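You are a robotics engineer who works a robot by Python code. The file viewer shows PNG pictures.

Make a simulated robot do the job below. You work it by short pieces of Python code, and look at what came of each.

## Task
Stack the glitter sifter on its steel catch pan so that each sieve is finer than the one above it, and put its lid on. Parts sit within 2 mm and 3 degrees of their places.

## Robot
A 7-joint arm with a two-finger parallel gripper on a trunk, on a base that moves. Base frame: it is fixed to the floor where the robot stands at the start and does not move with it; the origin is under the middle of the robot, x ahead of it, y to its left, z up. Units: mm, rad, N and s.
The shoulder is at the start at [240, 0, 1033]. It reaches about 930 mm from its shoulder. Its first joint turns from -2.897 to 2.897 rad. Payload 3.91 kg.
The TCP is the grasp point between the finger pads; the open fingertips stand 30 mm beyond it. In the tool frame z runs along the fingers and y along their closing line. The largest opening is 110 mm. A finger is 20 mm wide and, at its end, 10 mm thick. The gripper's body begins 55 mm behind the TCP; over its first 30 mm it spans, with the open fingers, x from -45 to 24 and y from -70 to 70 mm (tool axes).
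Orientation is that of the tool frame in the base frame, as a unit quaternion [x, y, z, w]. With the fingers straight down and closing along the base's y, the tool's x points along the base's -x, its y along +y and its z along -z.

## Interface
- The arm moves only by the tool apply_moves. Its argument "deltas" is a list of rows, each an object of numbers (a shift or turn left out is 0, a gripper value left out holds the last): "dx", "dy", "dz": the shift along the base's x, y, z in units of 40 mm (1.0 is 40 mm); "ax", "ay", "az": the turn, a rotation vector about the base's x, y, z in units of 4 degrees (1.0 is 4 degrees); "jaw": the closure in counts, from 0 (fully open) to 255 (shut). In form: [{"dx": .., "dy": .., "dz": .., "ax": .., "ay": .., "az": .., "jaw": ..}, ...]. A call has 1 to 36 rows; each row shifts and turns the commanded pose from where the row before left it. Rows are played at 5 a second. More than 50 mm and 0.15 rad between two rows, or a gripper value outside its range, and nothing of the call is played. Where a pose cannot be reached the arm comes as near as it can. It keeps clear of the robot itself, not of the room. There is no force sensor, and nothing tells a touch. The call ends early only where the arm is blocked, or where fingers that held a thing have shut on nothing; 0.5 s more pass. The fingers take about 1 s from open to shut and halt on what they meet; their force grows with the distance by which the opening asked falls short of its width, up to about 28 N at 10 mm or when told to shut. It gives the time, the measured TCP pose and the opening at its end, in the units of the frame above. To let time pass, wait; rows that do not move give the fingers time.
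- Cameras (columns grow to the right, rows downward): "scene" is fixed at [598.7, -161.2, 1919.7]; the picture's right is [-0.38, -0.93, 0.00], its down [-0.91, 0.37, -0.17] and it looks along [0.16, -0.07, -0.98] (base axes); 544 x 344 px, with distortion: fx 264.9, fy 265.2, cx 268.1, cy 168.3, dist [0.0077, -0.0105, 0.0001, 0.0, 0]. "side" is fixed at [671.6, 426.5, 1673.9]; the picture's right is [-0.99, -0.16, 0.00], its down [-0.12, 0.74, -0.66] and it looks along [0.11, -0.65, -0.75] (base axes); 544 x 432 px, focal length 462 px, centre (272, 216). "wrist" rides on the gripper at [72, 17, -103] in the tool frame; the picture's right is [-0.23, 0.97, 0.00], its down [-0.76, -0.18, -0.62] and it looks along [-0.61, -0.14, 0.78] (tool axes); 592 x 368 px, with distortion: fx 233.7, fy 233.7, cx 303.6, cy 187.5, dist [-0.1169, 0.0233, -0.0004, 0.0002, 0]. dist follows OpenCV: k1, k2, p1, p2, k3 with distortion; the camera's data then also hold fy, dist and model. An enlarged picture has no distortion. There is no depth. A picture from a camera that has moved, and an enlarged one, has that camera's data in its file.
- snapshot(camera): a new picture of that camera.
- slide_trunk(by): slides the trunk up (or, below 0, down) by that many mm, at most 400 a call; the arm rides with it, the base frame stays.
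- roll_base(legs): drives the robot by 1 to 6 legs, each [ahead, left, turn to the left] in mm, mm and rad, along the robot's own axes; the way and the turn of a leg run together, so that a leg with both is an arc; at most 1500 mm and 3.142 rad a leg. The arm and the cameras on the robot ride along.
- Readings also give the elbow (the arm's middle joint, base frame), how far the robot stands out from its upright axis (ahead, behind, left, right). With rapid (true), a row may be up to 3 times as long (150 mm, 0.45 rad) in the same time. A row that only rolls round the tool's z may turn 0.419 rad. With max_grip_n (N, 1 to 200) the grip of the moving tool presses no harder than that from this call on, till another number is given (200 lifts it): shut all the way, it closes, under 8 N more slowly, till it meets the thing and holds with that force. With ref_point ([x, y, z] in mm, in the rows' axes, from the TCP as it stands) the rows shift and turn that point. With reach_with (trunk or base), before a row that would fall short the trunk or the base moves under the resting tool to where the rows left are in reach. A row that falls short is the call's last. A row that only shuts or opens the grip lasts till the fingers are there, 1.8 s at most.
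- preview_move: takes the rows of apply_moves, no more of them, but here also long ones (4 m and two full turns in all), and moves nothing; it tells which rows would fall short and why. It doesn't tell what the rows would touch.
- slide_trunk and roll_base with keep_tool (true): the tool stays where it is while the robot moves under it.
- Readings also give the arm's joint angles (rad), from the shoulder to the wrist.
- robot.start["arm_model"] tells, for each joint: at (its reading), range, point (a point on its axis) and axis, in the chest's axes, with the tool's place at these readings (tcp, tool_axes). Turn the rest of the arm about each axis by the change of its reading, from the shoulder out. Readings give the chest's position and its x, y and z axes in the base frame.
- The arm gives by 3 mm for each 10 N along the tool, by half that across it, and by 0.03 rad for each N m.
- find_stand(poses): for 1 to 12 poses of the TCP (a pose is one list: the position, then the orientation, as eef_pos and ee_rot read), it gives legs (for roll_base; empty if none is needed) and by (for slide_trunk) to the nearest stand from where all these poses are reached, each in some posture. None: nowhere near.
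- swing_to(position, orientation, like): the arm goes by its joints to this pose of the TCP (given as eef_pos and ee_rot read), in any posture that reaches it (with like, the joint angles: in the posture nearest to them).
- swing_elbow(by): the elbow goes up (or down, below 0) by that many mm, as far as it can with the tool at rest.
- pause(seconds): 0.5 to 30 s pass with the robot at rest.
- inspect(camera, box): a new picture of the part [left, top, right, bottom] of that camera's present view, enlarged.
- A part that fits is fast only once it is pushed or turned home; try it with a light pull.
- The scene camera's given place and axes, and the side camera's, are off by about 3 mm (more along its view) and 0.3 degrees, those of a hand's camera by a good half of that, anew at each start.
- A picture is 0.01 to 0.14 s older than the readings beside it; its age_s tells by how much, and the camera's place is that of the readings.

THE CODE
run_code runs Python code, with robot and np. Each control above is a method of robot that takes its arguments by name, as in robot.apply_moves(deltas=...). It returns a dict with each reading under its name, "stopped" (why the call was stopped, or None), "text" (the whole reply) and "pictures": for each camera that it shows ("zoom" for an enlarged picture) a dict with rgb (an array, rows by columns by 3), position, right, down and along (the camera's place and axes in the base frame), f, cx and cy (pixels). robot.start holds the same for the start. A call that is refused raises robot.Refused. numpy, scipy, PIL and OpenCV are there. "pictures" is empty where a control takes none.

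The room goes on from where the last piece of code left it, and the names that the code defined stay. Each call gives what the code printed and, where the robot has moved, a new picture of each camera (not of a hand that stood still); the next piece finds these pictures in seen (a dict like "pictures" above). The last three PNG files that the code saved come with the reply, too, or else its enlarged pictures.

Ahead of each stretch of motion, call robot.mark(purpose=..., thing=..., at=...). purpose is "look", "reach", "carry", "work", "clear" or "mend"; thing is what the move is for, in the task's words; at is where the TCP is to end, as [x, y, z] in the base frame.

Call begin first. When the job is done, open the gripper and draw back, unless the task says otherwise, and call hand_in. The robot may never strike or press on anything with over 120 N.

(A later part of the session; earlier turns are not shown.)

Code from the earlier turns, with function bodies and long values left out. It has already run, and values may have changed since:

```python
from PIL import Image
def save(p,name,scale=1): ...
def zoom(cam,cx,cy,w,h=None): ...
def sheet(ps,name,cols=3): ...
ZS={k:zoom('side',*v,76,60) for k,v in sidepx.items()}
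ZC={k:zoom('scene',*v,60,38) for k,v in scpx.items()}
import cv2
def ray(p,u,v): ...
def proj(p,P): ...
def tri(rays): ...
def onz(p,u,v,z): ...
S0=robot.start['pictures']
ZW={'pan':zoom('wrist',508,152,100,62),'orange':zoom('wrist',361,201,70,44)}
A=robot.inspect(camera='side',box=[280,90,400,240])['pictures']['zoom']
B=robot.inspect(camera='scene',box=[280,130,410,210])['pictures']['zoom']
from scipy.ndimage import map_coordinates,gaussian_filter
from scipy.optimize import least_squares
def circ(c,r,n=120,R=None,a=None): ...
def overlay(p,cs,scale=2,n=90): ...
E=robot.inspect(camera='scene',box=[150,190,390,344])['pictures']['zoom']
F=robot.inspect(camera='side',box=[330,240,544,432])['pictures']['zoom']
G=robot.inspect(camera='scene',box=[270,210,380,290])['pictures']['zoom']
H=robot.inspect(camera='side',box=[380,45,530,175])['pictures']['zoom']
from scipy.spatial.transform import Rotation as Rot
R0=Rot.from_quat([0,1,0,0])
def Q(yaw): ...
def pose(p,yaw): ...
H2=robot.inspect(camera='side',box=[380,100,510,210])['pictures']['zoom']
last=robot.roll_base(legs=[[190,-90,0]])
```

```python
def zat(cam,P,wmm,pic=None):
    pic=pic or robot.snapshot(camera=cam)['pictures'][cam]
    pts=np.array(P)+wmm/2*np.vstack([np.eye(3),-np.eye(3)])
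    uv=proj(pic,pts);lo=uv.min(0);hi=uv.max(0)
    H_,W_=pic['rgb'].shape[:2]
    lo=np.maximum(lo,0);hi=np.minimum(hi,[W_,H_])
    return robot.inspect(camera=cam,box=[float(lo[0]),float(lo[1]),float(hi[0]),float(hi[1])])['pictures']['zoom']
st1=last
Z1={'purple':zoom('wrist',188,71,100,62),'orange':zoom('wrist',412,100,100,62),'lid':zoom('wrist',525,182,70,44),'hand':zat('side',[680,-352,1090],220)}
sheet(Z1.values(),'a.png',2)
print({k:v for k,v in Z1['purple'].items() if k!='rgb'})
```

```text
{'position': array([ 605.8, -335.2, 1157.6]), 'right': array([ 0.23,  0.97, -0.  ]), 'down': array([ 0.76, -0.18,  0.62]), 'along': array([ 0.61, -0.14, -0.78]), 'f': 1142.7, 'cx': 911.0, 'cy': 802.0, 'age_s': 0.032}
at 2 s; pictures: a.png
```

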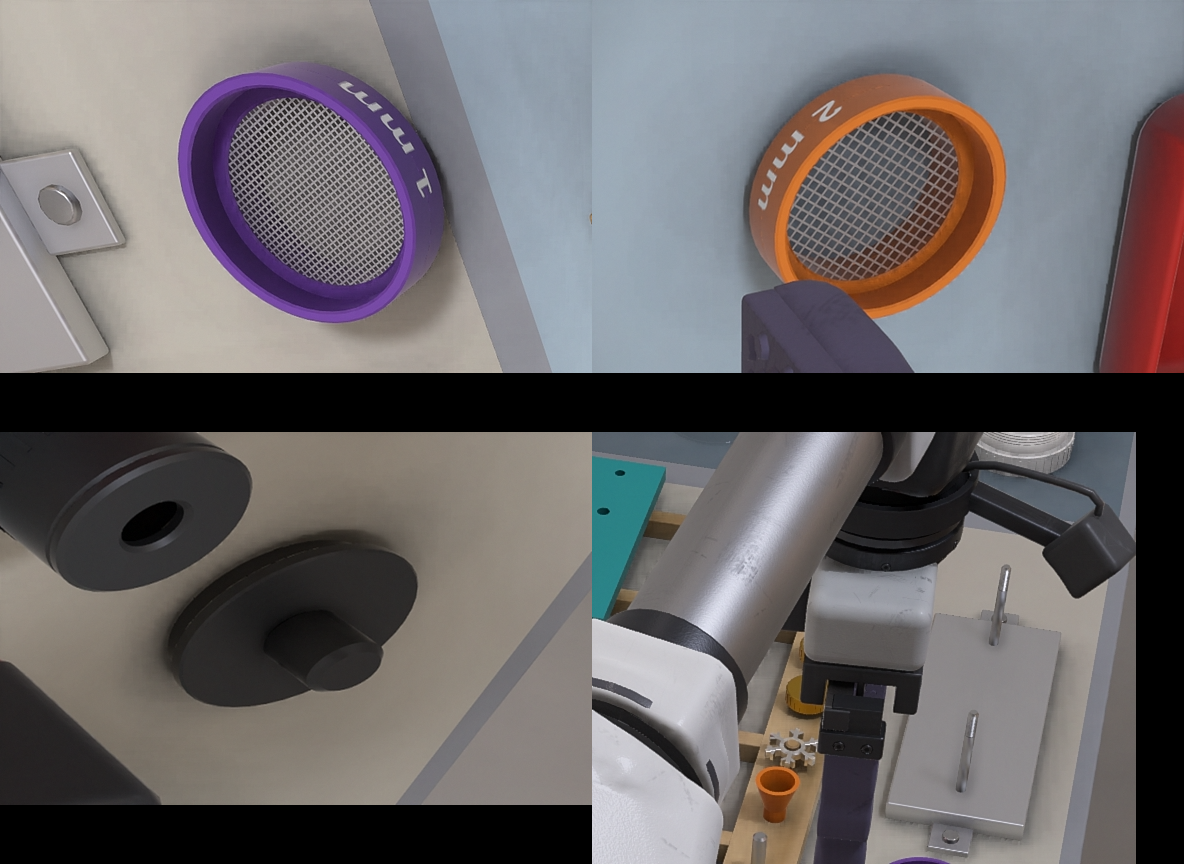

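```python
from scipy.spatial import ConvexHull
def score(rgb,col):
    x=np.asarray(rgb).astype(float);R_,G_,B_=x[...,0],x[...,1],x[...,2];s=x.sum(2)+30
    if col=='purple': return (B_-G_)/s,0.07
    if col=='orange': return (R_-B_)/s,0.17
    if col=='teal': return (G_+B_-2*R_)/2/s,0.085
    if col=='dark': return -x.mean(2),-72
def contour(p,col,seed=None,thr=None,step=6):
    s,t=score(p['rgb'],col);t=t if thr is None else thr
    s=cv2.resize(gaussian_filter(s,0.7).astype(np.float32),None,fx=3,fy=3,interpolation=cv2.INTER_LINEAR)
    m=cv2.morphologyEx((s>t).astype(np.uint8),cv2.MORPH_CLOSE,np.ones((5,5),np.uint8))
    cs,_=cv2.findContours(m,cv2.RETR_EXTERNAL,cv2.CHAIN_APPROX_NONE)
    if seed is not None: cs=[c for c in cs if cv2.pointPolygonTest(c,(float(seed[0]*3),float(seed[1]*3)),False)>=0]
    c=max(cs,key=cv2.contourArea)[:,0,:].astype(float)
    return ((c+0.5)/3-0.5)[::step*3]
def hulld(uv,pts):
    e=ConvexHull(uv).equations
    return (pts@e[:,:2].T+e[:,2]).max(1)
def adj(p,c):
    # c: rotvec(3, camera axes, rad) and shift (3, camera axes)
    M=np.c_[p['right'],p['down'],p['along']];M2=M@Rot.from_rotvec(c[:3]).as_matrix()
    q=dict(p);q['position']=np.array(p['position'])+M@np.array(c[3:6]);q['right'],q['down'],q['along']=M2.T
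    return q
def sieve_pts(c,g,R=None):
    r,h,rf,hf=g;ax=np.array([0,0,1.]) if R is None else R[:,2]
    c=np.array(c)
    return np.vstack([circ(c,r,72,R),circ(c-ax*h,r,72,R),circ(c-ax*hf,rf,72,R)])
OBS=[]
for k in ('teal','orange','purple'):
    OBS.append(('scene',k,ZC[k],contour(ZC[k],k,step=4),None))
    if k!='purple':OBS.append(('side',k,ZS[k],contour(ZS[k],k),None))
c=contour(ZW['orange'],'orange');c=c[c[:,1]<325-c[:,0]*0.158-6];OBS.append(('wrist','orange',ZW['orange'],c,0))
c=contour(Z1['orange'],'orange');c=c[~((c[:,1]>272)&(c[:,0]<280))];OBS.append(('wrist','orange',Z1['orange'],c,1))
OBS.append(('wrist','purple',Z1['purple'],contour(Z1['purple'],'purple'),1))
def BA(OBS,verbose=True):
    nst=max(o[4] for o in OBS if o[4] is not None)+1
    def unpack(x):
        return dict(teal=[*x[0:2],x[6]],orange=[*x[2:4],x[6]],purple=[*x[4:6],x[6]]),x[7:11],dict(scene=x[11:17],side=x[17:23],wrist=x[23:29]),x[29:].reshape(-1,6)
    def res(x):
        P,g,C,N=unpack(x);out=[]
        for cam,k,p,c,s in OBS:
            q=adj(p,C[cam]+(N[s] if s is not None else 0))
            out.append(hulld(proj(q,sieve_pts(P[k],g)),c)/2.0)
        d=np.radians(.3)
        out+= [C['scene']/[d,d,d,3,3,6],C['side']/[d,d,d,3,3,6],C['wrist']/[d*.6,d*.6,d*.6,1.8,1.8,3],(N/[.002,.002,.002,.8,.8,.8]).ravel(),(g-[28.5,22,25,30])/[2,3,1,3]]
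        return np.concatenate(out)
    x0=np.r_[1089,22.7,747.9,-200.6,635.6,-495.6,837,28.5,22,25,30,np.zeros(18+6*nst)]
    sc=np.r_[np.ones(11),np.tile([.002,.002,.002,1,1,1],3+nst)]
    s=least_squares(res,x0,x_scale=sc)
    P,g,C,N=unpack(s.x)
    sd=np.sqrt(np.diag(np.linalg.inv(s.jac.T@s.jac)))
    if verbose:
        print({k:np.array(v) for k,v in P.items()},g,'sd',sd[:11],'cost',s.cost)
        for k in C: print(k,np.degrees(C[k][:3]),C[k][3:])
        print(np.c_[np.degrees(N[:,:3]),N[:,3:]])
    return P,g,C,N
P,g,CC,N=BA(OBS)
sheet([overlay(adj(p,CC[cam]+(N[s] if s is not None else 0)),[sieve_pts(P[k],g),c],1) for cam,k,p,c,s in OBS],'a.png',3)
```

```text
{'teal': array([1151.33,   18.1 ,  882.13]), 'orange': array([ 827.61, -133.96,  882.13]), 'purple': array([ 717.89, -446.72,  882.13])} [26.28 26.14 21.96 32.57] sd [3.71 2.5  2.36 1.9  2.17 2.21 3.15 0.14 0.24 0.61 0.81] cost 25008.48424306902
scene [ 15.58 -11.39  -1.55] [167.39 184.32 214.64]
side [-0.56 -1.19  6.68] [-58.09  12.72  79.56]
wrist [-1.73  4.15  0.57] [42.81 64.14  3.15]
[[-0.26  0.68 -0.13  8.39  2.24  9.64]
 [-0.44  1.01  0.35 -0.08 10.5  -9.46]]
at 2 s; pictures: a.png
```

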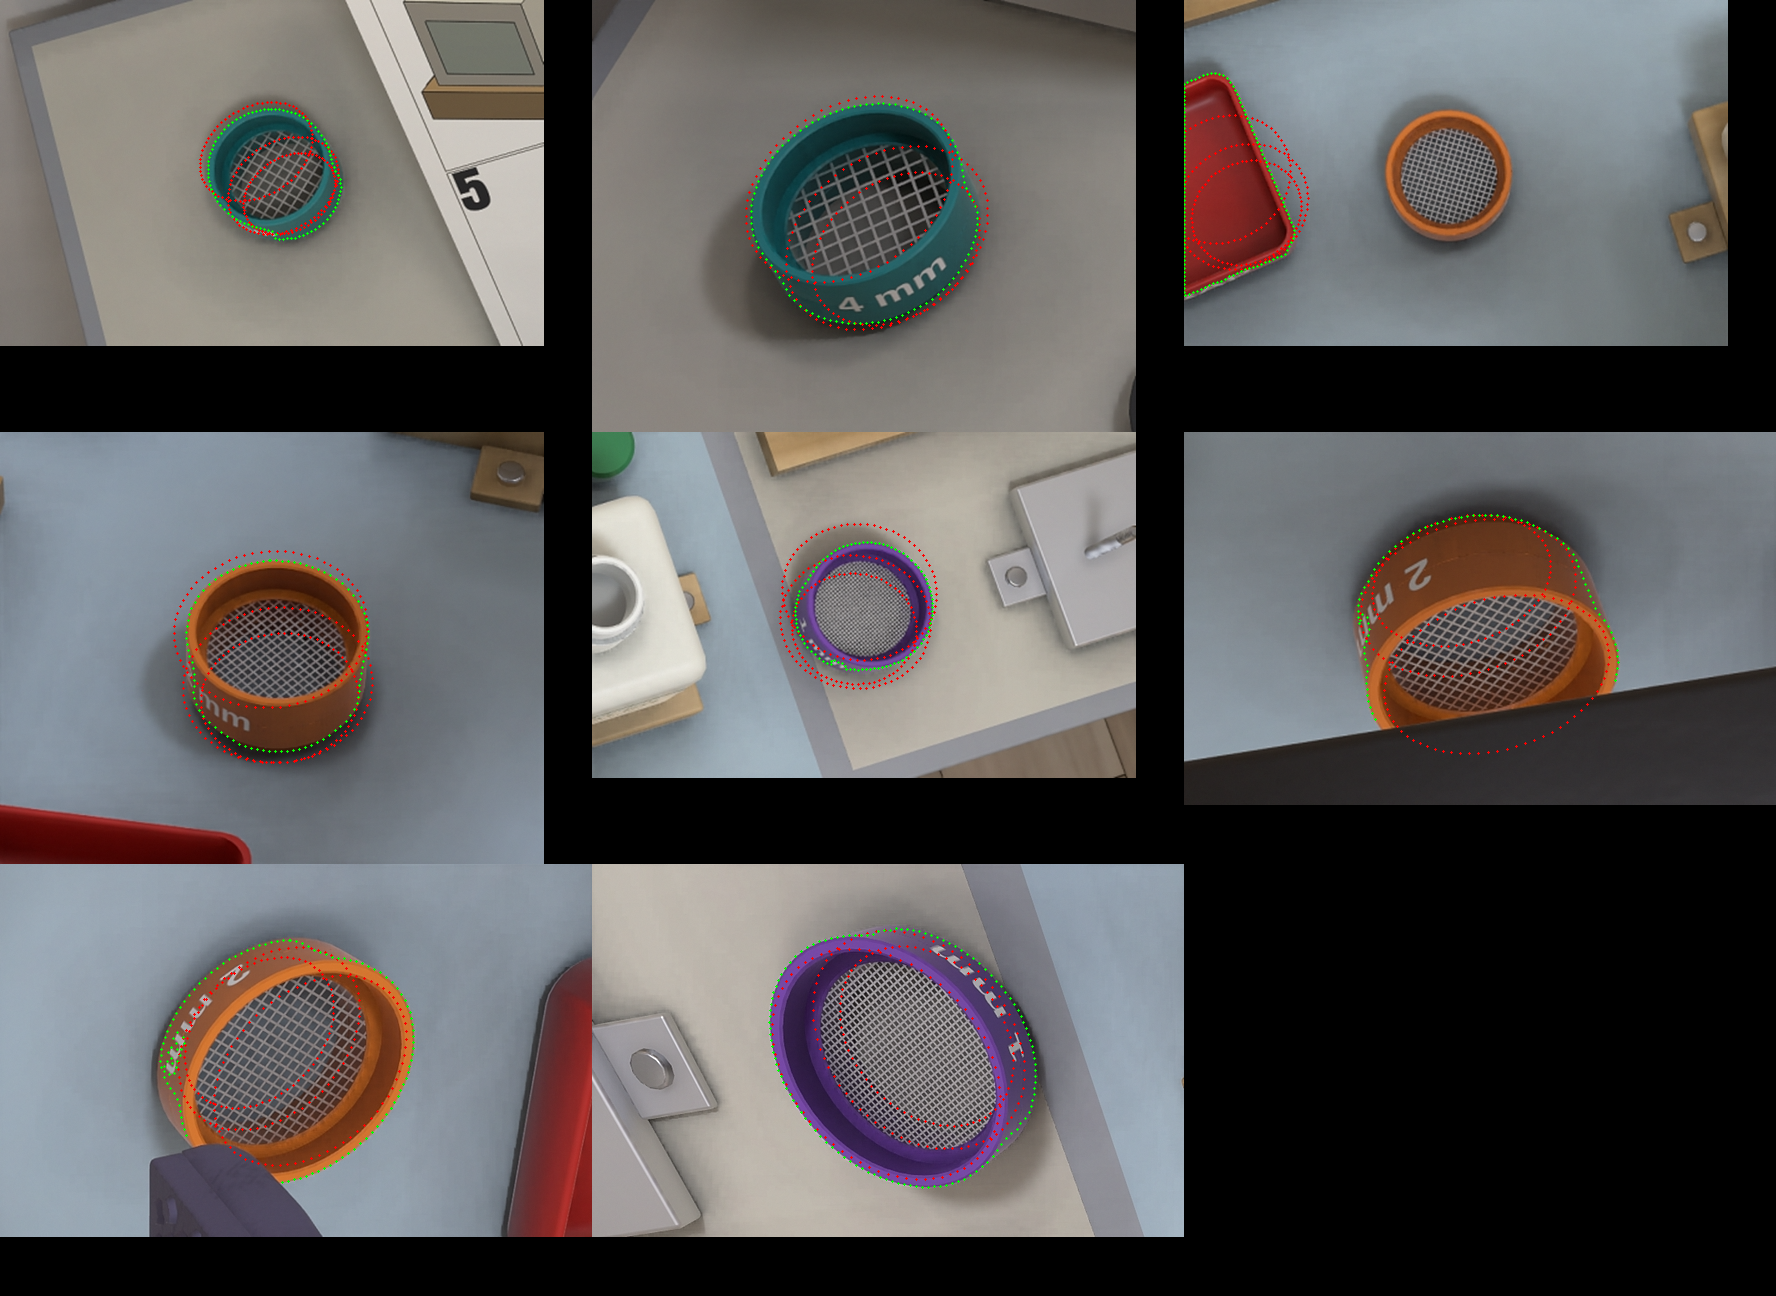

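```python
def snap(p,pts,nrm,w=3,sig=1.0):
    im=np.sqrt(np.asarray(p['rgb']).astype(float)+4);im=np.stack([gaussian_filter(im[...,i],sig) for i in range(3)],-1)
    t=np.arange(-w-.5,w+.51,0.25);tg=np.c_[-nrm[:,1],nrm[:,0]]
    v=0
    for o in (-2,-1,0,1,2):
        X=pts[:,None,:]+nrm[:,None,:]*t[None,:,None]+tg[:,None,:]*o
        v=v+np.stack([map_coordinates(im[...,i],[X[...,1],X[...,0]],order=1,mode='nearest') for i in range(3)],-1)/5
    gr=np.linalg.norm(v[:,4:]-v[:,:-4],axis=2);i=gr.argmax(1)
    ok=(i>0)&(i<gr.shape[1]-1)
    return pts+nrm*t[2:-2][i][:,None],gr.max(1)*ok
def cont2(p,col,seed=None,step=6,thr=None,w=3):
    c=contour(p,col,seed,thr if thr is not None else {'orange':.05,'purple':.035,'teal':.06,'dark':-72}[col],step)
    t=np.roll(c,-2,0)-np.roll(c,2,0);n=np.c_[t[:,1],-t[:,0]];n/=np.linalg.norm(n,axis=1)[:,None]+1e-9
    q,s=snap(p,c,n,w);H_,W_=p['rgb'].shape[:2]
    return q[(s>0.15)&(q[:,0]>4)&(q[:,1]>4)&(q[:,0]<W_-5)&(q[:,1]<H_-5)]
def rob(r): return np.sign(r)*np.sqrt(np.log1p(r*r))
_h=hulld
OBS=[]
for k in ('teal','orange','purple'):
    OBS.append(('scene',k,ZC[k],cont2(ZC[k],k,(270,173),step=4),None))
    if k!='purple':OBS.append(('side',k,ZS[k],cont2(ZS[k],k,(272,210)),None))
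c=cont2(ZS['purple'],'purple',(330,200),step=4);c=c[((c[:,1]<160)&(c[:,0]>215))|(c[:,0]>300)];OBS.append(('side','purple',ZS['purple'],c,None))
c=cont2(ZW['orange'],'orange',(300,130));c=c[c[:,1]<325-c[:,0]*0.158-6];OBS.append(('wrist','orange',ZW['orange'],c,0))
c=cont2(Z1['orange'],'orange',(280,90));c=c[~((c[:,1]>272)&(c[:,0]<280))];OBS.append(('wrist','orange',Z1['orange'],c,1))
OBS.append(('wrist','purple',Z1['purple'],cont2(Z1['purple'],'purple'),1))
def BA(OBS,verbose=True):
    nst=max(o[4] for o in OBS if o[4] is not None)+1
    def unpack(x):
        return dict(teal=[*x[0:2],x[6]],orange=[*x[2:4],x[6]],purple=[*x[4:6],x[6]]),x[7:11],dict(scene=x[11:17],side=x[17:23],wrist=x[23:29]),x[29:].reshape(-1,6)
    def res(x,robust):
        P,g,C,N=unpack(x);out=[]
        for cam,k,p,c,s in OBS:
            q=adj(p,C[cam]+(N[s] if s is not None else 0))
            e=hulld(proj(q,sieve_pts(P[k],g)),c)
            out.append(rob(e)/2 if robust else e/10)
        d=np.radians(.3)
        out+= [C['scene']/[d,d,d,3,3,6],C['side']/[d,d,d,3,3,6],C['wrist']/[d*.6,d*.6,d*.6,1.8,1.8,3],(N/[.002,.002,.002,.8,.8,.8]).ravel(),(g-[28.5,22,25,30])/[2,3,1,3]]
        return np.concatenate(out)
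    x0=np.r_[1089,22.7,747.9,-200.6,635.6,-495.6,837,28.5,22,25,30,np.zeros(18+6*nst)]
    sc=np.r_[np.ones(11),np.tile([.002,.002,.002,1,1,1],3+nst)]
    s=least_squares(res,x0,x_scale=sc,args=(False,),max_nfev=15)
    s=least_squares(res,s.x,x_scale=sc,args=(True,),max_nfev=30)
    P,g,C,N=unpack(s.x)
    sd=np.sqrt(np.diag(np.linalg.inv(s.jac.T@s.jac)))
    if verbose:
        print({k:np.array(v) for k,v in P.items()},g,'sd',sd[:11],'cost',s.cost)
        for k in C: print(k,np.degrees(C[k][:3]),C[k][3:])
        print(np.c_[np.degrees(N[:,:3]),N[:,3:]])
    return P,g,C,N
P,g,CC,N=BA(OBS)
sheet([overlay(adj(p,CC[cam]+(N[s] if s is not None else 0)),[sieve_pts(P[k],g),c],1) for cam,k,p,c,s in OBS],'a.png',3)
```

```text
{'teal': array([1087.57,   19.76,  832.75]), 'orange': array([ 745.02, -204.8 ,  832.75]), 'purple': array([ 632.28, -501.86,  832.75])} [28.8  23.03 25.19 29.91] sd [3.11 2.39 2.13 1.84 2.22 2.33 2.92 0.13 0.3  0.52 0.8 ] cost 43.75947207035564
scene [-0.11  0.23  0.01] [ 0.94  1.26 -2.37]
side [-0.05  0.14 -0.21] [-0.47 -0.63  2.65]
wrist [-0.09  0.08  0.01] [0.5  0.13 0.65]
[[-0.03  0.04  0.    0.18  0.16 -0.31]
 [-0.   -0.01  0.   -0.08 -0.13  0.36]]
at 2 s; pictures: a.png
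```

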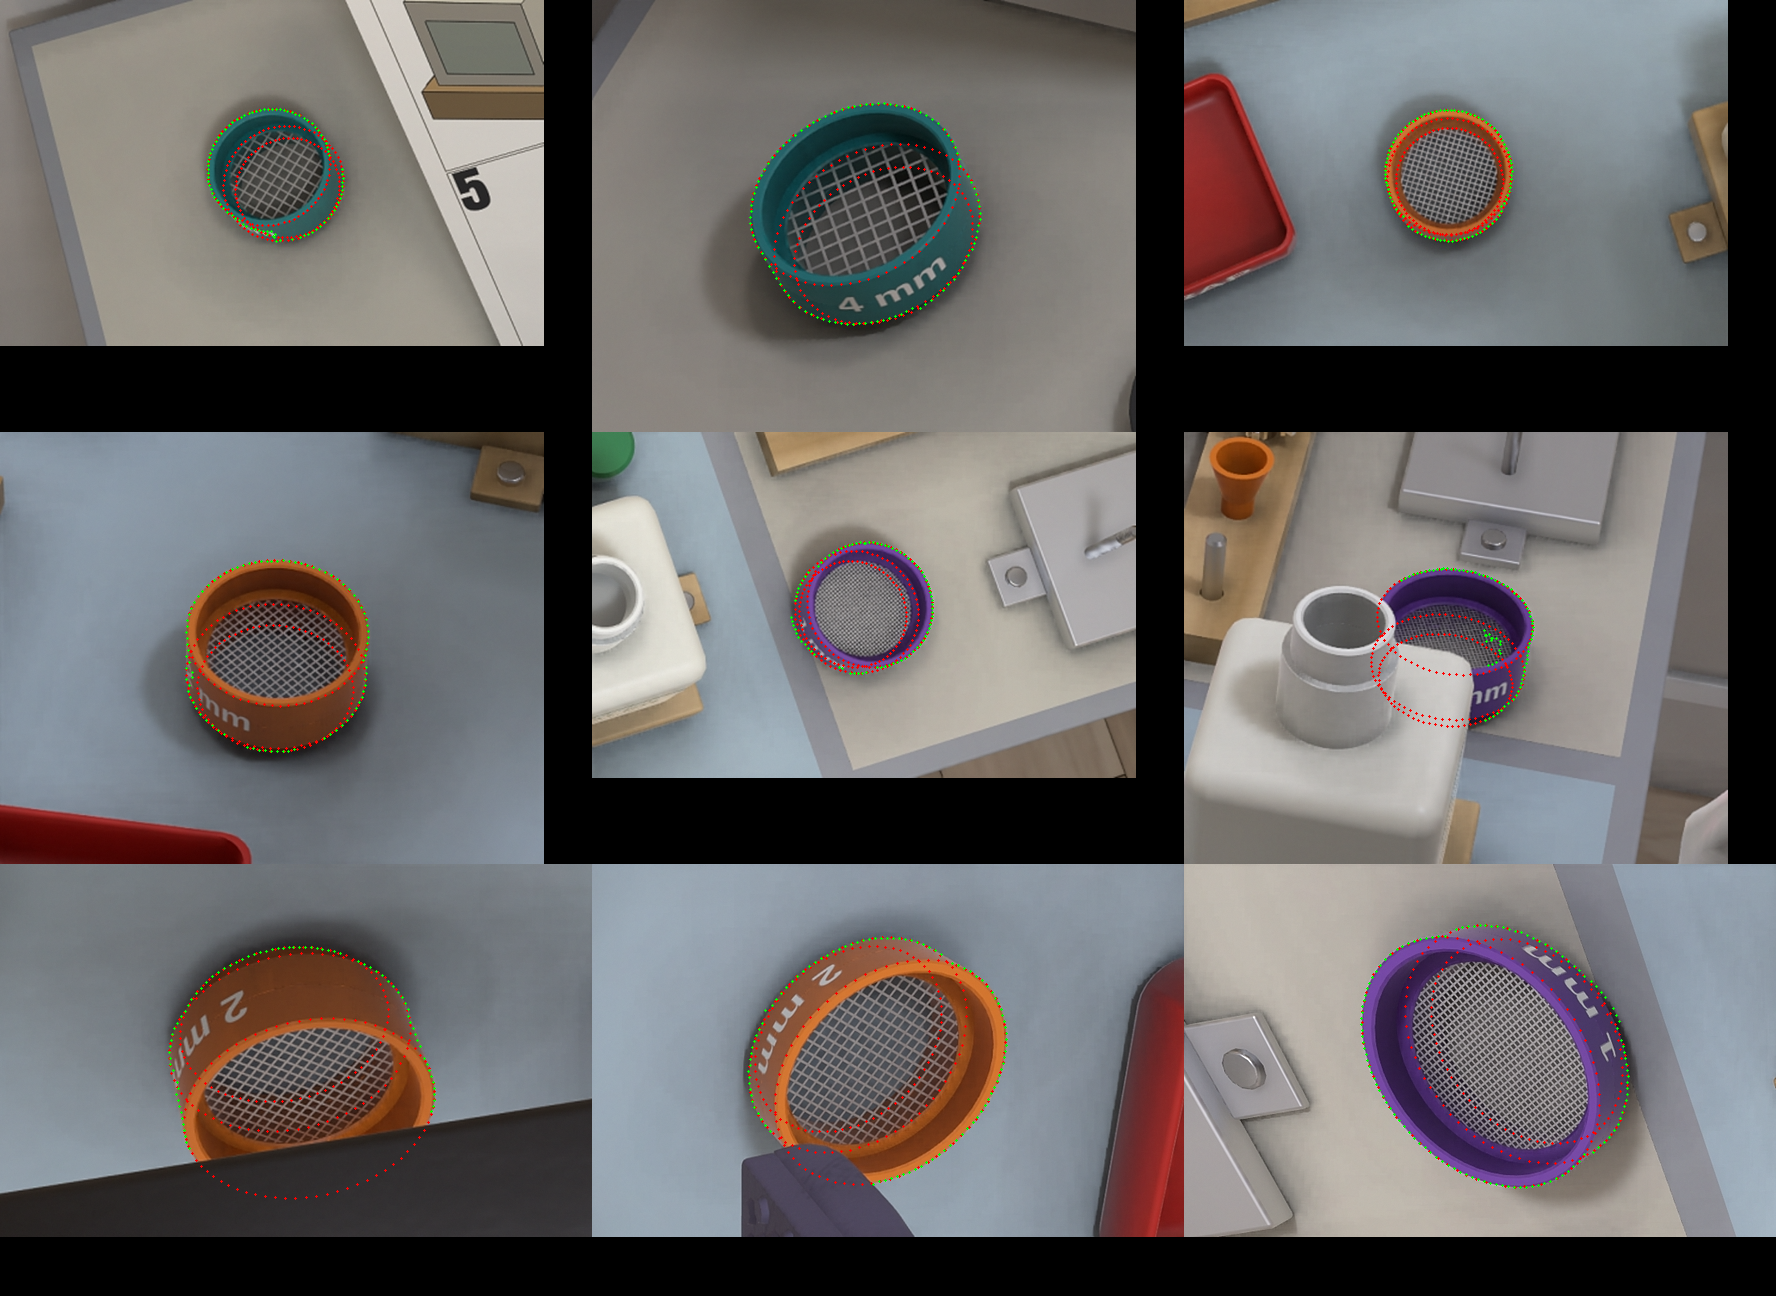

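```python
from scipy.interpolate import BSpline
def jaw(w): return float(np.clip(round(255*(1-w/110)),0,255))
cmd=dict(p=np.array([679.0,-352.0,1054.0]),yaw=0.,w=110.)
def plan(ctrl,yaw=None,w=None,v=40,n=None,yr=(0,1),wr=(0,1)):
    pts=np.vstack([cmd['p']]+[np.array(c,float) for c in ctrl]);k=min(2,len(pts)-1)
    kn=np.r_[np.zeros(k),np.linspace(0,1,len(pts)-k+1),np.ones(k)]
    X=BSpline(kn,pts,k)(np.linspace(0,1,600));s=np.r_[0,np.cumsum(np.linalg.norm(np.diff(X,axis=0),axis=1))]
    yaw=cmd['yaw'] if yaw is None else yaw;w=cmd['w'] if w is None else w
    def prof(n):
        t=(np.arange(n)+.5)/n;vel=np.minimum(1,np.minimum(t,1-t)/0.25);return np.r_[0,np.cumsum(vel)]/vel.sum()
    def ramp(u,r): return np.clip((u-r[0])/(r[1]-r[0]),0,1)
    if n is None:
        n=1
        while np.diff(prof(n)).max()*s[-1]>v or np.diff(ramp(prof(n),yr)).max()*abs(yaw-cmd['yaw'])>8.3:n+=1
    u=prof(n);Pp=np.c_[[np.interp(u*s[-1],s,X[:,i]) for i in range(3)]].T
    Y=cmd['yaw']+(yaw-cmd['yaw'])*ramp(u,yr);W=cmd['w']+(w-cmd['w'])*ramp(u,wr)
    rows=[dict(dx=float(d[0]/40),dy=float(d[1]/40),dz=float(d[2]/40),az=float(a/4),jaw=jaw(ww)) for d,a,ww in zip(np.diff(Pp,axis=0),np.diff(Y),W[1:])]
    return rows,dict(p=pts[-1].copy(),yaw=yaw,w=w),np.c_[Pp,Y,W]
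LOG=[]
def run(rows,end,**kw):
    global last
    last=robot.apply_moves(deltas=rows,**kw);cmd.update(end)
    e=np.degrees((Rot.from_quat(last['ee_rot'])*Q(cmd['yaw']).inv()).as_rotvec())
    print(len(rows),'rows; stopped',last['stopped'],'| t',last['time'],'cmd',cmd['p'],'meas',last['eef_pos'],'rot err',e,'w',last['gripper_width'],'q',last['joint angles'],'elbow',last['elbow'],last['chest position'])
    LOG.append((dict(cmd),last))
    return last
def go(ctrl,**kw):
    rows,end,_=plan(ctrl,**kw);return run(rows,end)
rows,end,tr=plan([[632,-502,1050],[632,-502,890]],yaw=90,w=82)
print(tr);pv=robot.preview_move(deltas=rows);print(pv['text'])
```

```text
[[ 679.   -352.   1054.      0.    110.  ]
 [ 678.08 -354.93 1053.91    1.07  109.67]
 [ 675.34 -363.7  1053.43    4.26  108.67]
 [ 670.77 -378.26 1051.95    9.59  107.02]
 [ 664.45 -398.43 1048.19   17.04  104.7 ]
 [ 657.87 -419.43 1041.55   25.03  102.21]
 [ 651.66 -439.25 1031.71   33.02   99.73]
 [ 646.07 -457.11 1018.37   41.01   97.24]
 [ 641.35 -472.17 1001.68   48.99   94.76]
 [ 637.66 -483.92  982.29   56.98   92.27]
 [ 635.02 -492.37  961.08   64.97   89.79]
 [ 633.29 -497.87  938.82   72.96   87.3 ]
 [ 632.38 -500.78  917.57   80.41   84.98]
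 [ 632.07 -501.77  902.27   85.74   83.33]
 [ 632.   -501.99  893.07   88.93   82.33]
 [ 632.   -502.    890.     90.     82.  ]]
every row is in reach
at 2 s; pictures: scene, wrist, side
```

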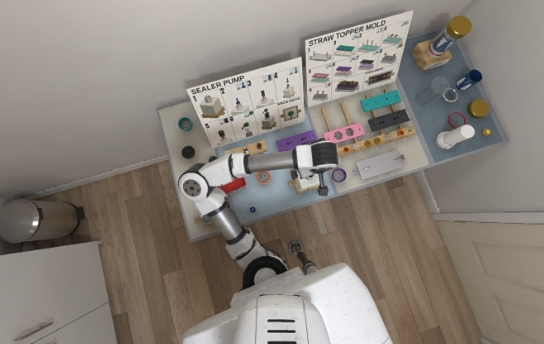

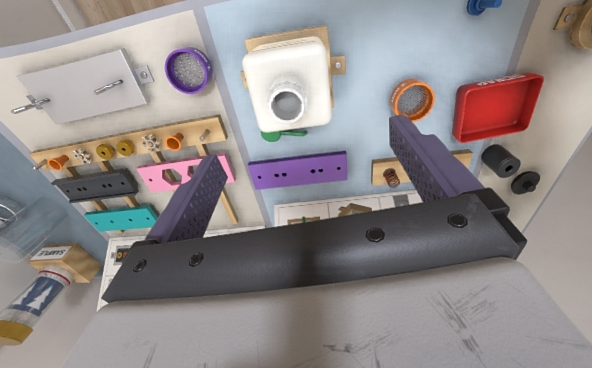

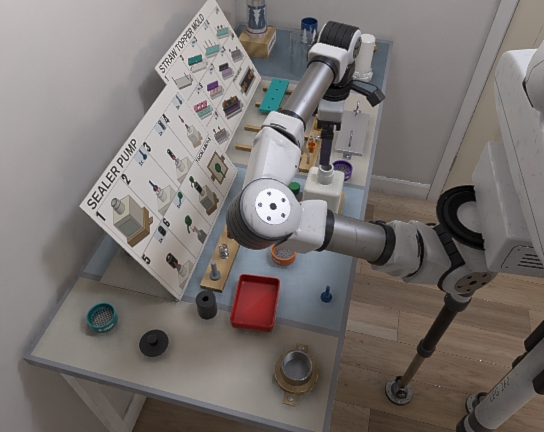

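```python
robot.mark(purpose='reach',thing='1 mm sieve (purple)',at=[632,-502,845])
run(rows,end)
pw=robot.snapshot(camera='wrist')['pictures']['wrist'];print(pw['position'])
Z2=zat('wrist',np.array(P['purple'])-[0,0,8],90,pw)
sheet([overlay(adj(Z2,CC['wrist']),[sieve_pts(P['purple'],g),cont2(Z2,'purple')])],'a.png',1)
```

```text
15 rows; stopped None | t 5.4 cmd [ 632. -502.  890.] meas [631.9, -501.8, 889.8] rot err [ 0.16 -0.    0.16] w 83.2 q [0.134, 1.854, 1.602, 1.944, 1.314, 1.443, -0.487] elbow [769.1, -172.9, 1131.0] [330.5, -90.4, 1033.9]
[ 614.  -575.   992.4]
at 5 s; pictures: scene, wrist, side, a.png
```

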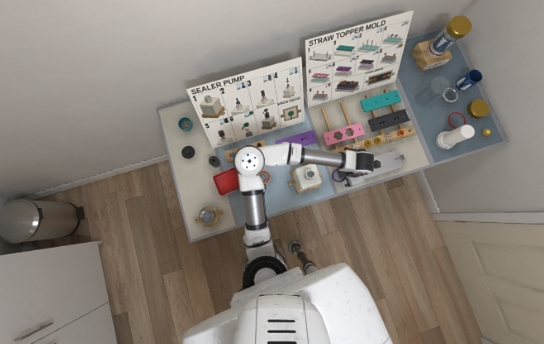

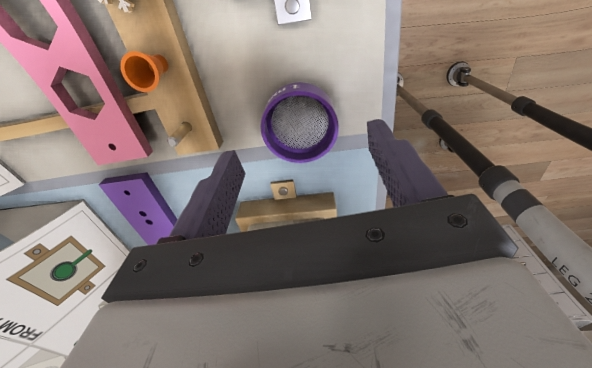

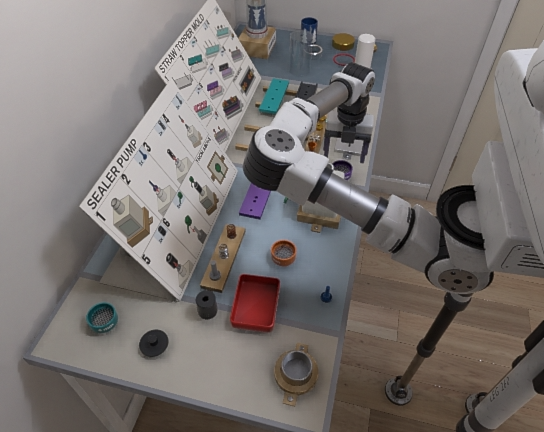

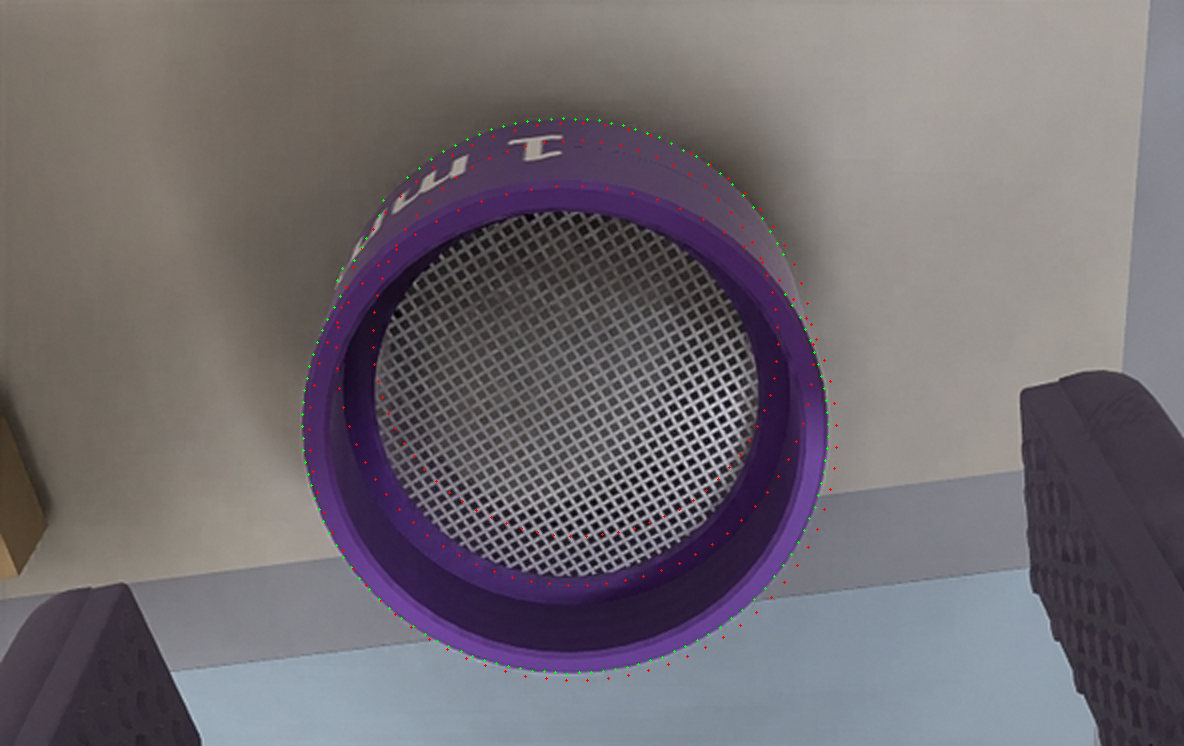

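```python
OBS.append(('wrist','purple',Z2,cont2(Z2,'purple'),2))
P,g,CC,N=BA(OBS)
# nominal hand camera in the tool frame
Ms=[];ts=[]
for p,s in [(S0['wrist'],robot.start),(Z1['purple'],st1),(Z2,last)]:
    Rt=Rot.from_quat(s['ee_rot']).as_matrix();M=Rt.T@np.c_[p['right'],p['down'],p['along']];t=Rt.T@(p['position']-np.array(s['eef_pos']))
    print(np.round(M.T.ravel(),4).tolist(),t);Ms.append(M);ts.append(t)
Mt=Rot.from_matrix(Ms).mean().as_matrix()
def intool(p):
    q=dict(p);q['position']=np.array([72.3,17,-103.]);q['right'],q['down'],q['along']=Mt.T;return q
T=adj(intool(Z2),CC['wrist'])
for z in (29,30,31):print(onz(T,62.5,291,z),onz(T,510,194.5,z))
```

```text
{'teal': array([1088.68,   20.78,  831.64]), 'orange': array([ 745.56, -204.32,  831.64]), 'purple': array([ 632.72, -501.95,  831.64])} [28.86 23.03 25.24 29.92] sd [1.87 1.85 0.91 1.   0.88 0.94 2.33 0.1  0.28 0.51 0.79] cost 47.99987287942604
scene [-0.1   0.22 -0.01] [ 0.62  1.14 -3.22]
side [-0.07  0.13 -0.23] [-0.94 -0.01  1.26]
wrist [-0.08  0.09 -0.01] [0.82 0.17 0.84]
[[-0.01  0.04 -0.01  0.17  0.02 -0.29]
 [-0.01 -0.01  0.   -0.1  -0.25  0.76]
 [-0.01  0.01  0.    0.09  0.26 -0.42]]
[-0.23, 0.9731, -0.0013, -0.7616, -0.181, -0.6222, -0.6058, -0.1421, 0.7828] [  72.37   17.34 -102.53]
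[-0.2303, 0.973, -0.0012, -0.7616, -0.1811, -0.6222, -0.6056, -0.1423, 0.7829] [  73.97   16.54 -104.03]
[-0.2268, 0.974, 0.001, -0.7616, -0.1767, -0.6235, -0.6071, -0.1422, 0.7817] [  72.86   18.11 -102.81]
[  9.78 -42.37  29.  ] [ 9.65 42.05 29.  ]
[  9.31 -42.83  30.  ] [ 9.18 42.24 30.  ]
[  8.84 -43.28  31.  ] [ 8.71 42.43 31.  ]
at 5 s; pictures: none, as the robot has not moved
```

```python
rows,end,_=plan([[632.6,-501.8,845]],v=20)
rows.append(dict(jaw=255));end['w']=0
run(rows,end)
pw=robot.snapshot(camera='wrist')['pictures']['wrist'];print(pw['position'])
Z3=zat('wrist',np.array(P['purple'])-[0,0,8],80,pw)
sheet([overlay(adj(Z3,CC['wrist']),[sieve_pts(P['purple'],g)])],'a.png',1)
```

```text
4 rows; stopped None | t 7.7 cmd [ 632.6 -501.8  845. ] meas [634.5, -500.5, 844.2] rot err [ 0.16 -0.    0.16] w 0.0 q [0.143, 1.801, 1.684, 1.957, 1.395, 1.384, -0.501] elbow [775.5, -171.3, 1112.0] [330.5, -90.5, 1033.9]
[ 616.2 -574.4  947.3]
at 8 s; pictures: scene, wrist, side, a.png
```

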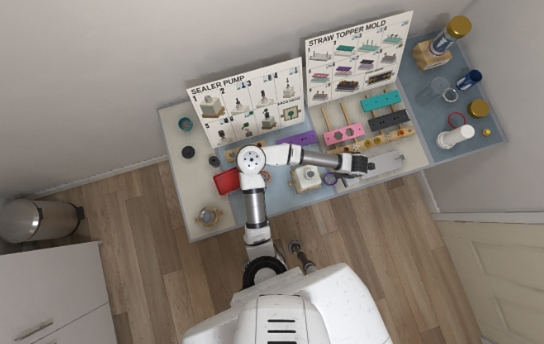

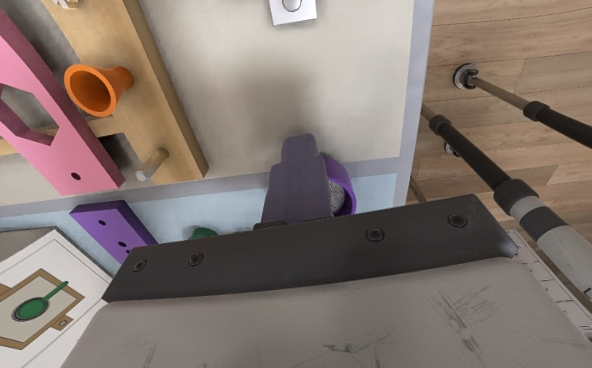

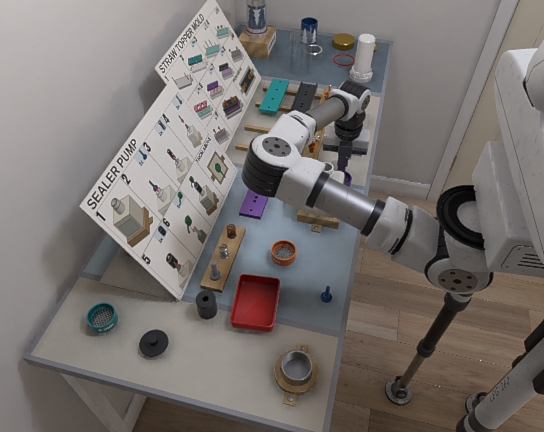

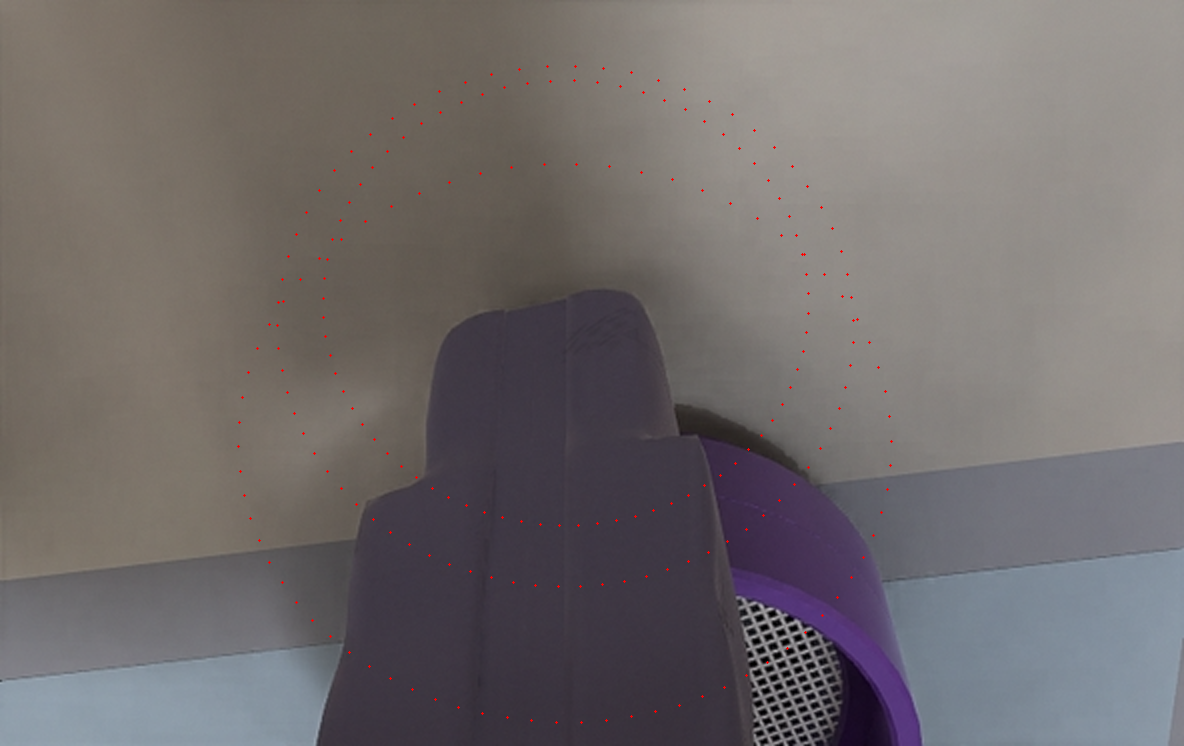

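```python
Za=zat('scene',[625,-460,825],150);Zb=zat('side',[632,-490,850],150);Zc=zoom('wrist',315,185,160,100)
sheet([Za,Zb,Zc,Z2],'a.png',2)
T=adj(intool(Z2),CC['wrist'])
def ony(p,u,v,y):
    o,d=ray(p,u,v);return o+d*(y-o[1])/d[1]
for uv in [(125,583),(200,745),(90,660),(45,745)]:print('L',ony(T,uv[0]/2,uv[1]/2,-42))
for uv in [(1021,390),(1033,590),(1095,745),(1100,520),(1184,690)]:print('R',ony(T,uv[0]/2,uv[1]/2,42))
im=Image.fromarray(S0['wrist']['rgb']).crop((130,100,500,260)).resize((1480,640),Image.LANCZOS)
im2=Image.fromarray(LOG[0][1]['pictures']['wrist']['rgb']).crop((130,100,500,260)).resize((1480,640),Image.LANCZOS) if LOG[0][1]['pictures'] else im
sheet([im,im2],'b.png',1)
print(last['text'])
```

```text
L [ 10.11 -42.    28.09]
L [ -8.83 -42.    27.59]
L [  9.99 -42.    14.62]
L [ 10.51 -42.     0.93]
R [ 9.88 42.   28.28]
R [-10.81  42.    28.75]
R [-12.67  42.     5.63]
R [11.25 42.    1.21]
R [  9.88  42.   -19.41]
time: 7.7
eef_pos: [634.5, -500.5, 844.2]
ee_rot: [0.708, -0.706, -0.001, -0.001]
gripper_width: 0.0
joint angles: [0.143, 1.801, 1.684, 1.957, 1.395, 1.384, -0.501]
elbow: [775.5, -171.3, 1112.0]
joints allow a turn about the tool's z of: [3.491, -2.618]
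trunk travel left (down, up): [-548.0, 135.0]
robot x, y, heading: [189.4, -91.1, 0.005]
stands out: [655.0, 340.0, 340.0, 513.0]
chest position: [330.5, -90.5, 1033.9]
chest axes: [[1.0, -0.0001, 0.0], [0.0001, 1.0, 0.0], [0.0, 0.0, 1.0]]
at 8 s; pictures: a.png, b.png
```

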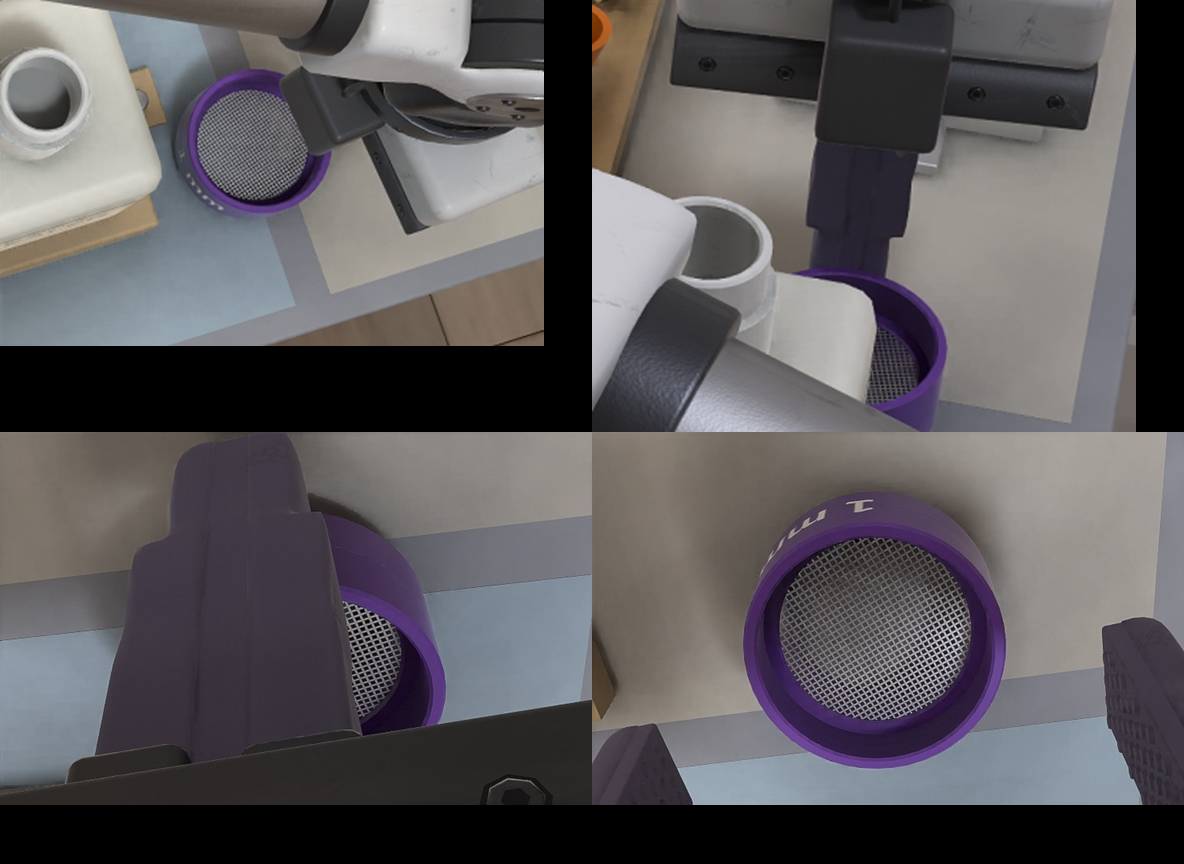

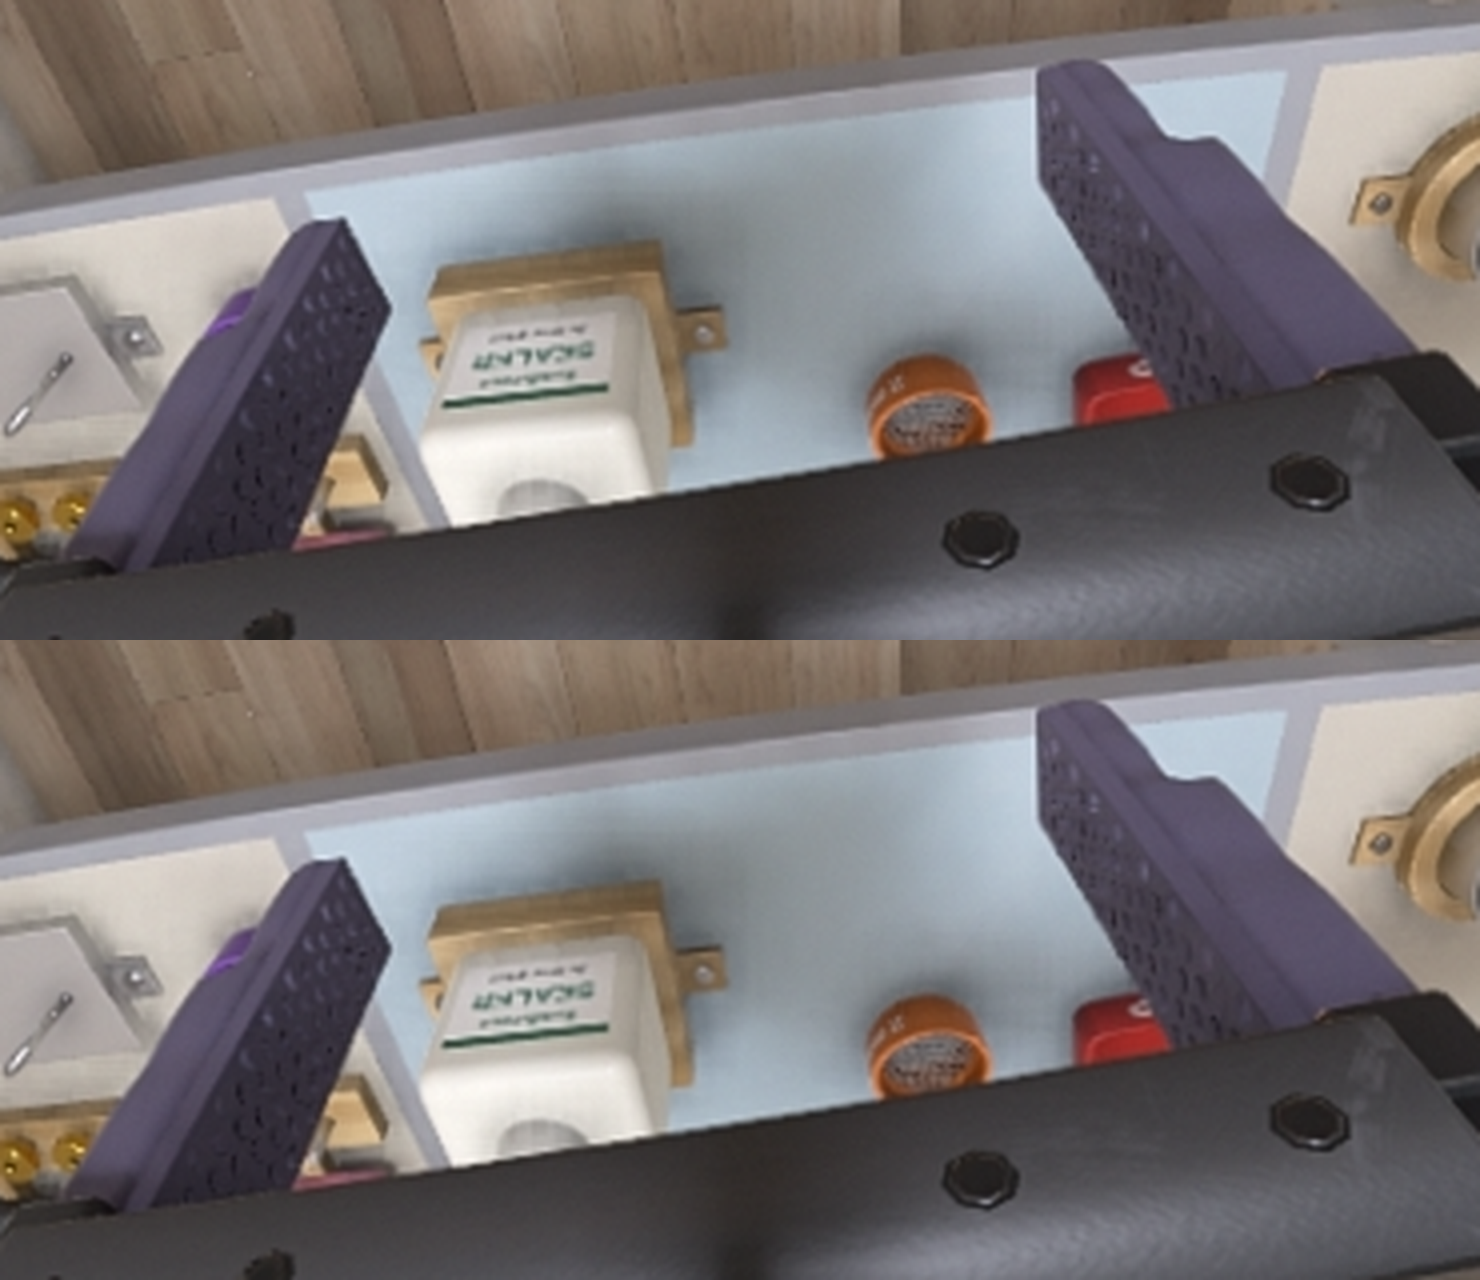

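```python
def cadj(cam,p): return adj(p,CC[cam])
ca=cont2(Za,'purple',(250,205),step=4);ca=ca[~((ca[:,0]>272)&(ca[:,1]<160))]
ca=ca[np.linalg.norm(ca-[252,145],axis=1)>64]
cb=cont2(Zb,'purple',(340,390),step=4);cb=cb[((cb[:,1]<282)&(cb[:,0]>225))|(cb[:,0]>335)|((cb[:,0]>285)&(cb[:,1]<312))]
cc=cont2(Zc,'purple',(390,120),step=5);cc=cc[(cc[:,0]>332)&(cc[:,1]<285)&((cc[:,1]<150)|(cc[:,0]>420))]
views=[(cadj('scene',Za),ca),(cadj('side',Zb),cb),(cadj('wrist',Zc),cc)]
def fitpose(views,x0,tilt=False,gg=None,zfix=None):
    gg=g if gg is None else gg
    def f(x,rb):
        R=Rot.from_rotvec([x[3],x[4],0]).as_matrix()
        e=np.concatenate([hulld(proj(p,sieve_pts(x[:3],gg,R)),c) for p,c in views])
        return np.r_[rob(e) if rb else e/3,x[3:]/(1 if tilt else 1e-5),0 if zfix is None else (x[2]-zfix)*100]
    s=least_squares(f,np.r_[x0,0,0],args=(False,),x_scale=[1,1,1,.02,.02]);s=least_squares(f,s.x,args=(True,),x_scale=[1,1,1,.02,.02])
    return s.x[:3],np.degrees(s.x[3:]),round(s.cost,1)
print(fitpose(views,[622,-455,832],True));pn,_,c_=fitpose(views,[622,-455,832]);print(pn,c_)
for v in views: print(fitpose([v],[622,-455,832],zfix=831.6))
print('mouth',tri([ray(cadj('side',A),231,223),ray(cadj('scene',B),124,188),ray(cadj('wrist',seen_1:=dict(Z1['purple'],f=233.7,cx=303.6,cy=187.5,dist=S0['wrist']['dist'])),287,106)]))
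Rt=Rot.from_euler('z',-4.9,degrees=True).as_matrix()
def boxpts(c,hx,hy,z0,z1,R=np.eye(3)):
    t=np.linspace(-1,1,20);o=np.ones(20);L=[]
    for a in (-1,1):
        for b in (-1,1): L+= [np.c_[t,a*o,b*o],np.c_[a*o,t,b*o],np.c_[a*o,b*o,t]]
    return (np.vstack(L)*[hx,hy,(z1-z0)/2])@R.T+[c[0],c[1],(z0+z1)/2]
bb=boxpts([674.5,-363.5],42,42,822,920,Rt)
gb=boxpts([633,-502+35],18,10,900,950)
sheet([overlay(cadj('scene',Za),[bb,gb,sieve_pts(pn,g),ca],1),overlay(cadj('side',Zb),[bb,gb,sieve_pts(pn,g),cb],1),overlay(cadj('wrist',Zc),[sieve_pts(pn,g),cc],1),overlay(cadj('side',A),[bb],1),overlay(cadj('scene',B),[bb],1),overlay(cadj('wrist',S0['wrist']),[bb],1)],'a.png',3)
print('box corners',tri([ray(cadj('scene',Za),282,80),ray(cadj('side',Zb),226,140)]),tri([ray(cadj('scene',Za),312,152),ray(cadj('side',Zb),343,150)]))
```

```text
(array([ 632.99, -462.71,  831.24]), array([0.29, 0.21]), np.float64(334.0))
[ 632.96 -462.65  831.22] 334.1
(array([ 632.85, -462.29,  831.6 ]), array([0., 0.]), np.float64(11.0))
(array([ 637.38, -515.19,  831.6 ]), array([-0.,  0.]), np.float64(278.2))
(array([ 633.34, -463.41,  831.6 ]), array([-0., -0.]), np.float64(26.3))
mouth (array([ 674.49, -364.96,  949.09]), [np.float64(0.4915632387146308), np.float64(1.286528652236583), np.float64(1.2015017280048672)])
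box corners (array([ 647.52, -459.49,  904.82]), [np.float64(0.3687043707229024), np.float64(0.36870437072285495)]) (array([ 617.85, -457.59,  907.61]), [np.float64(1.092175521295795), np.float64(1.092175521295856)])
at 8 s; pictures: a.png
```

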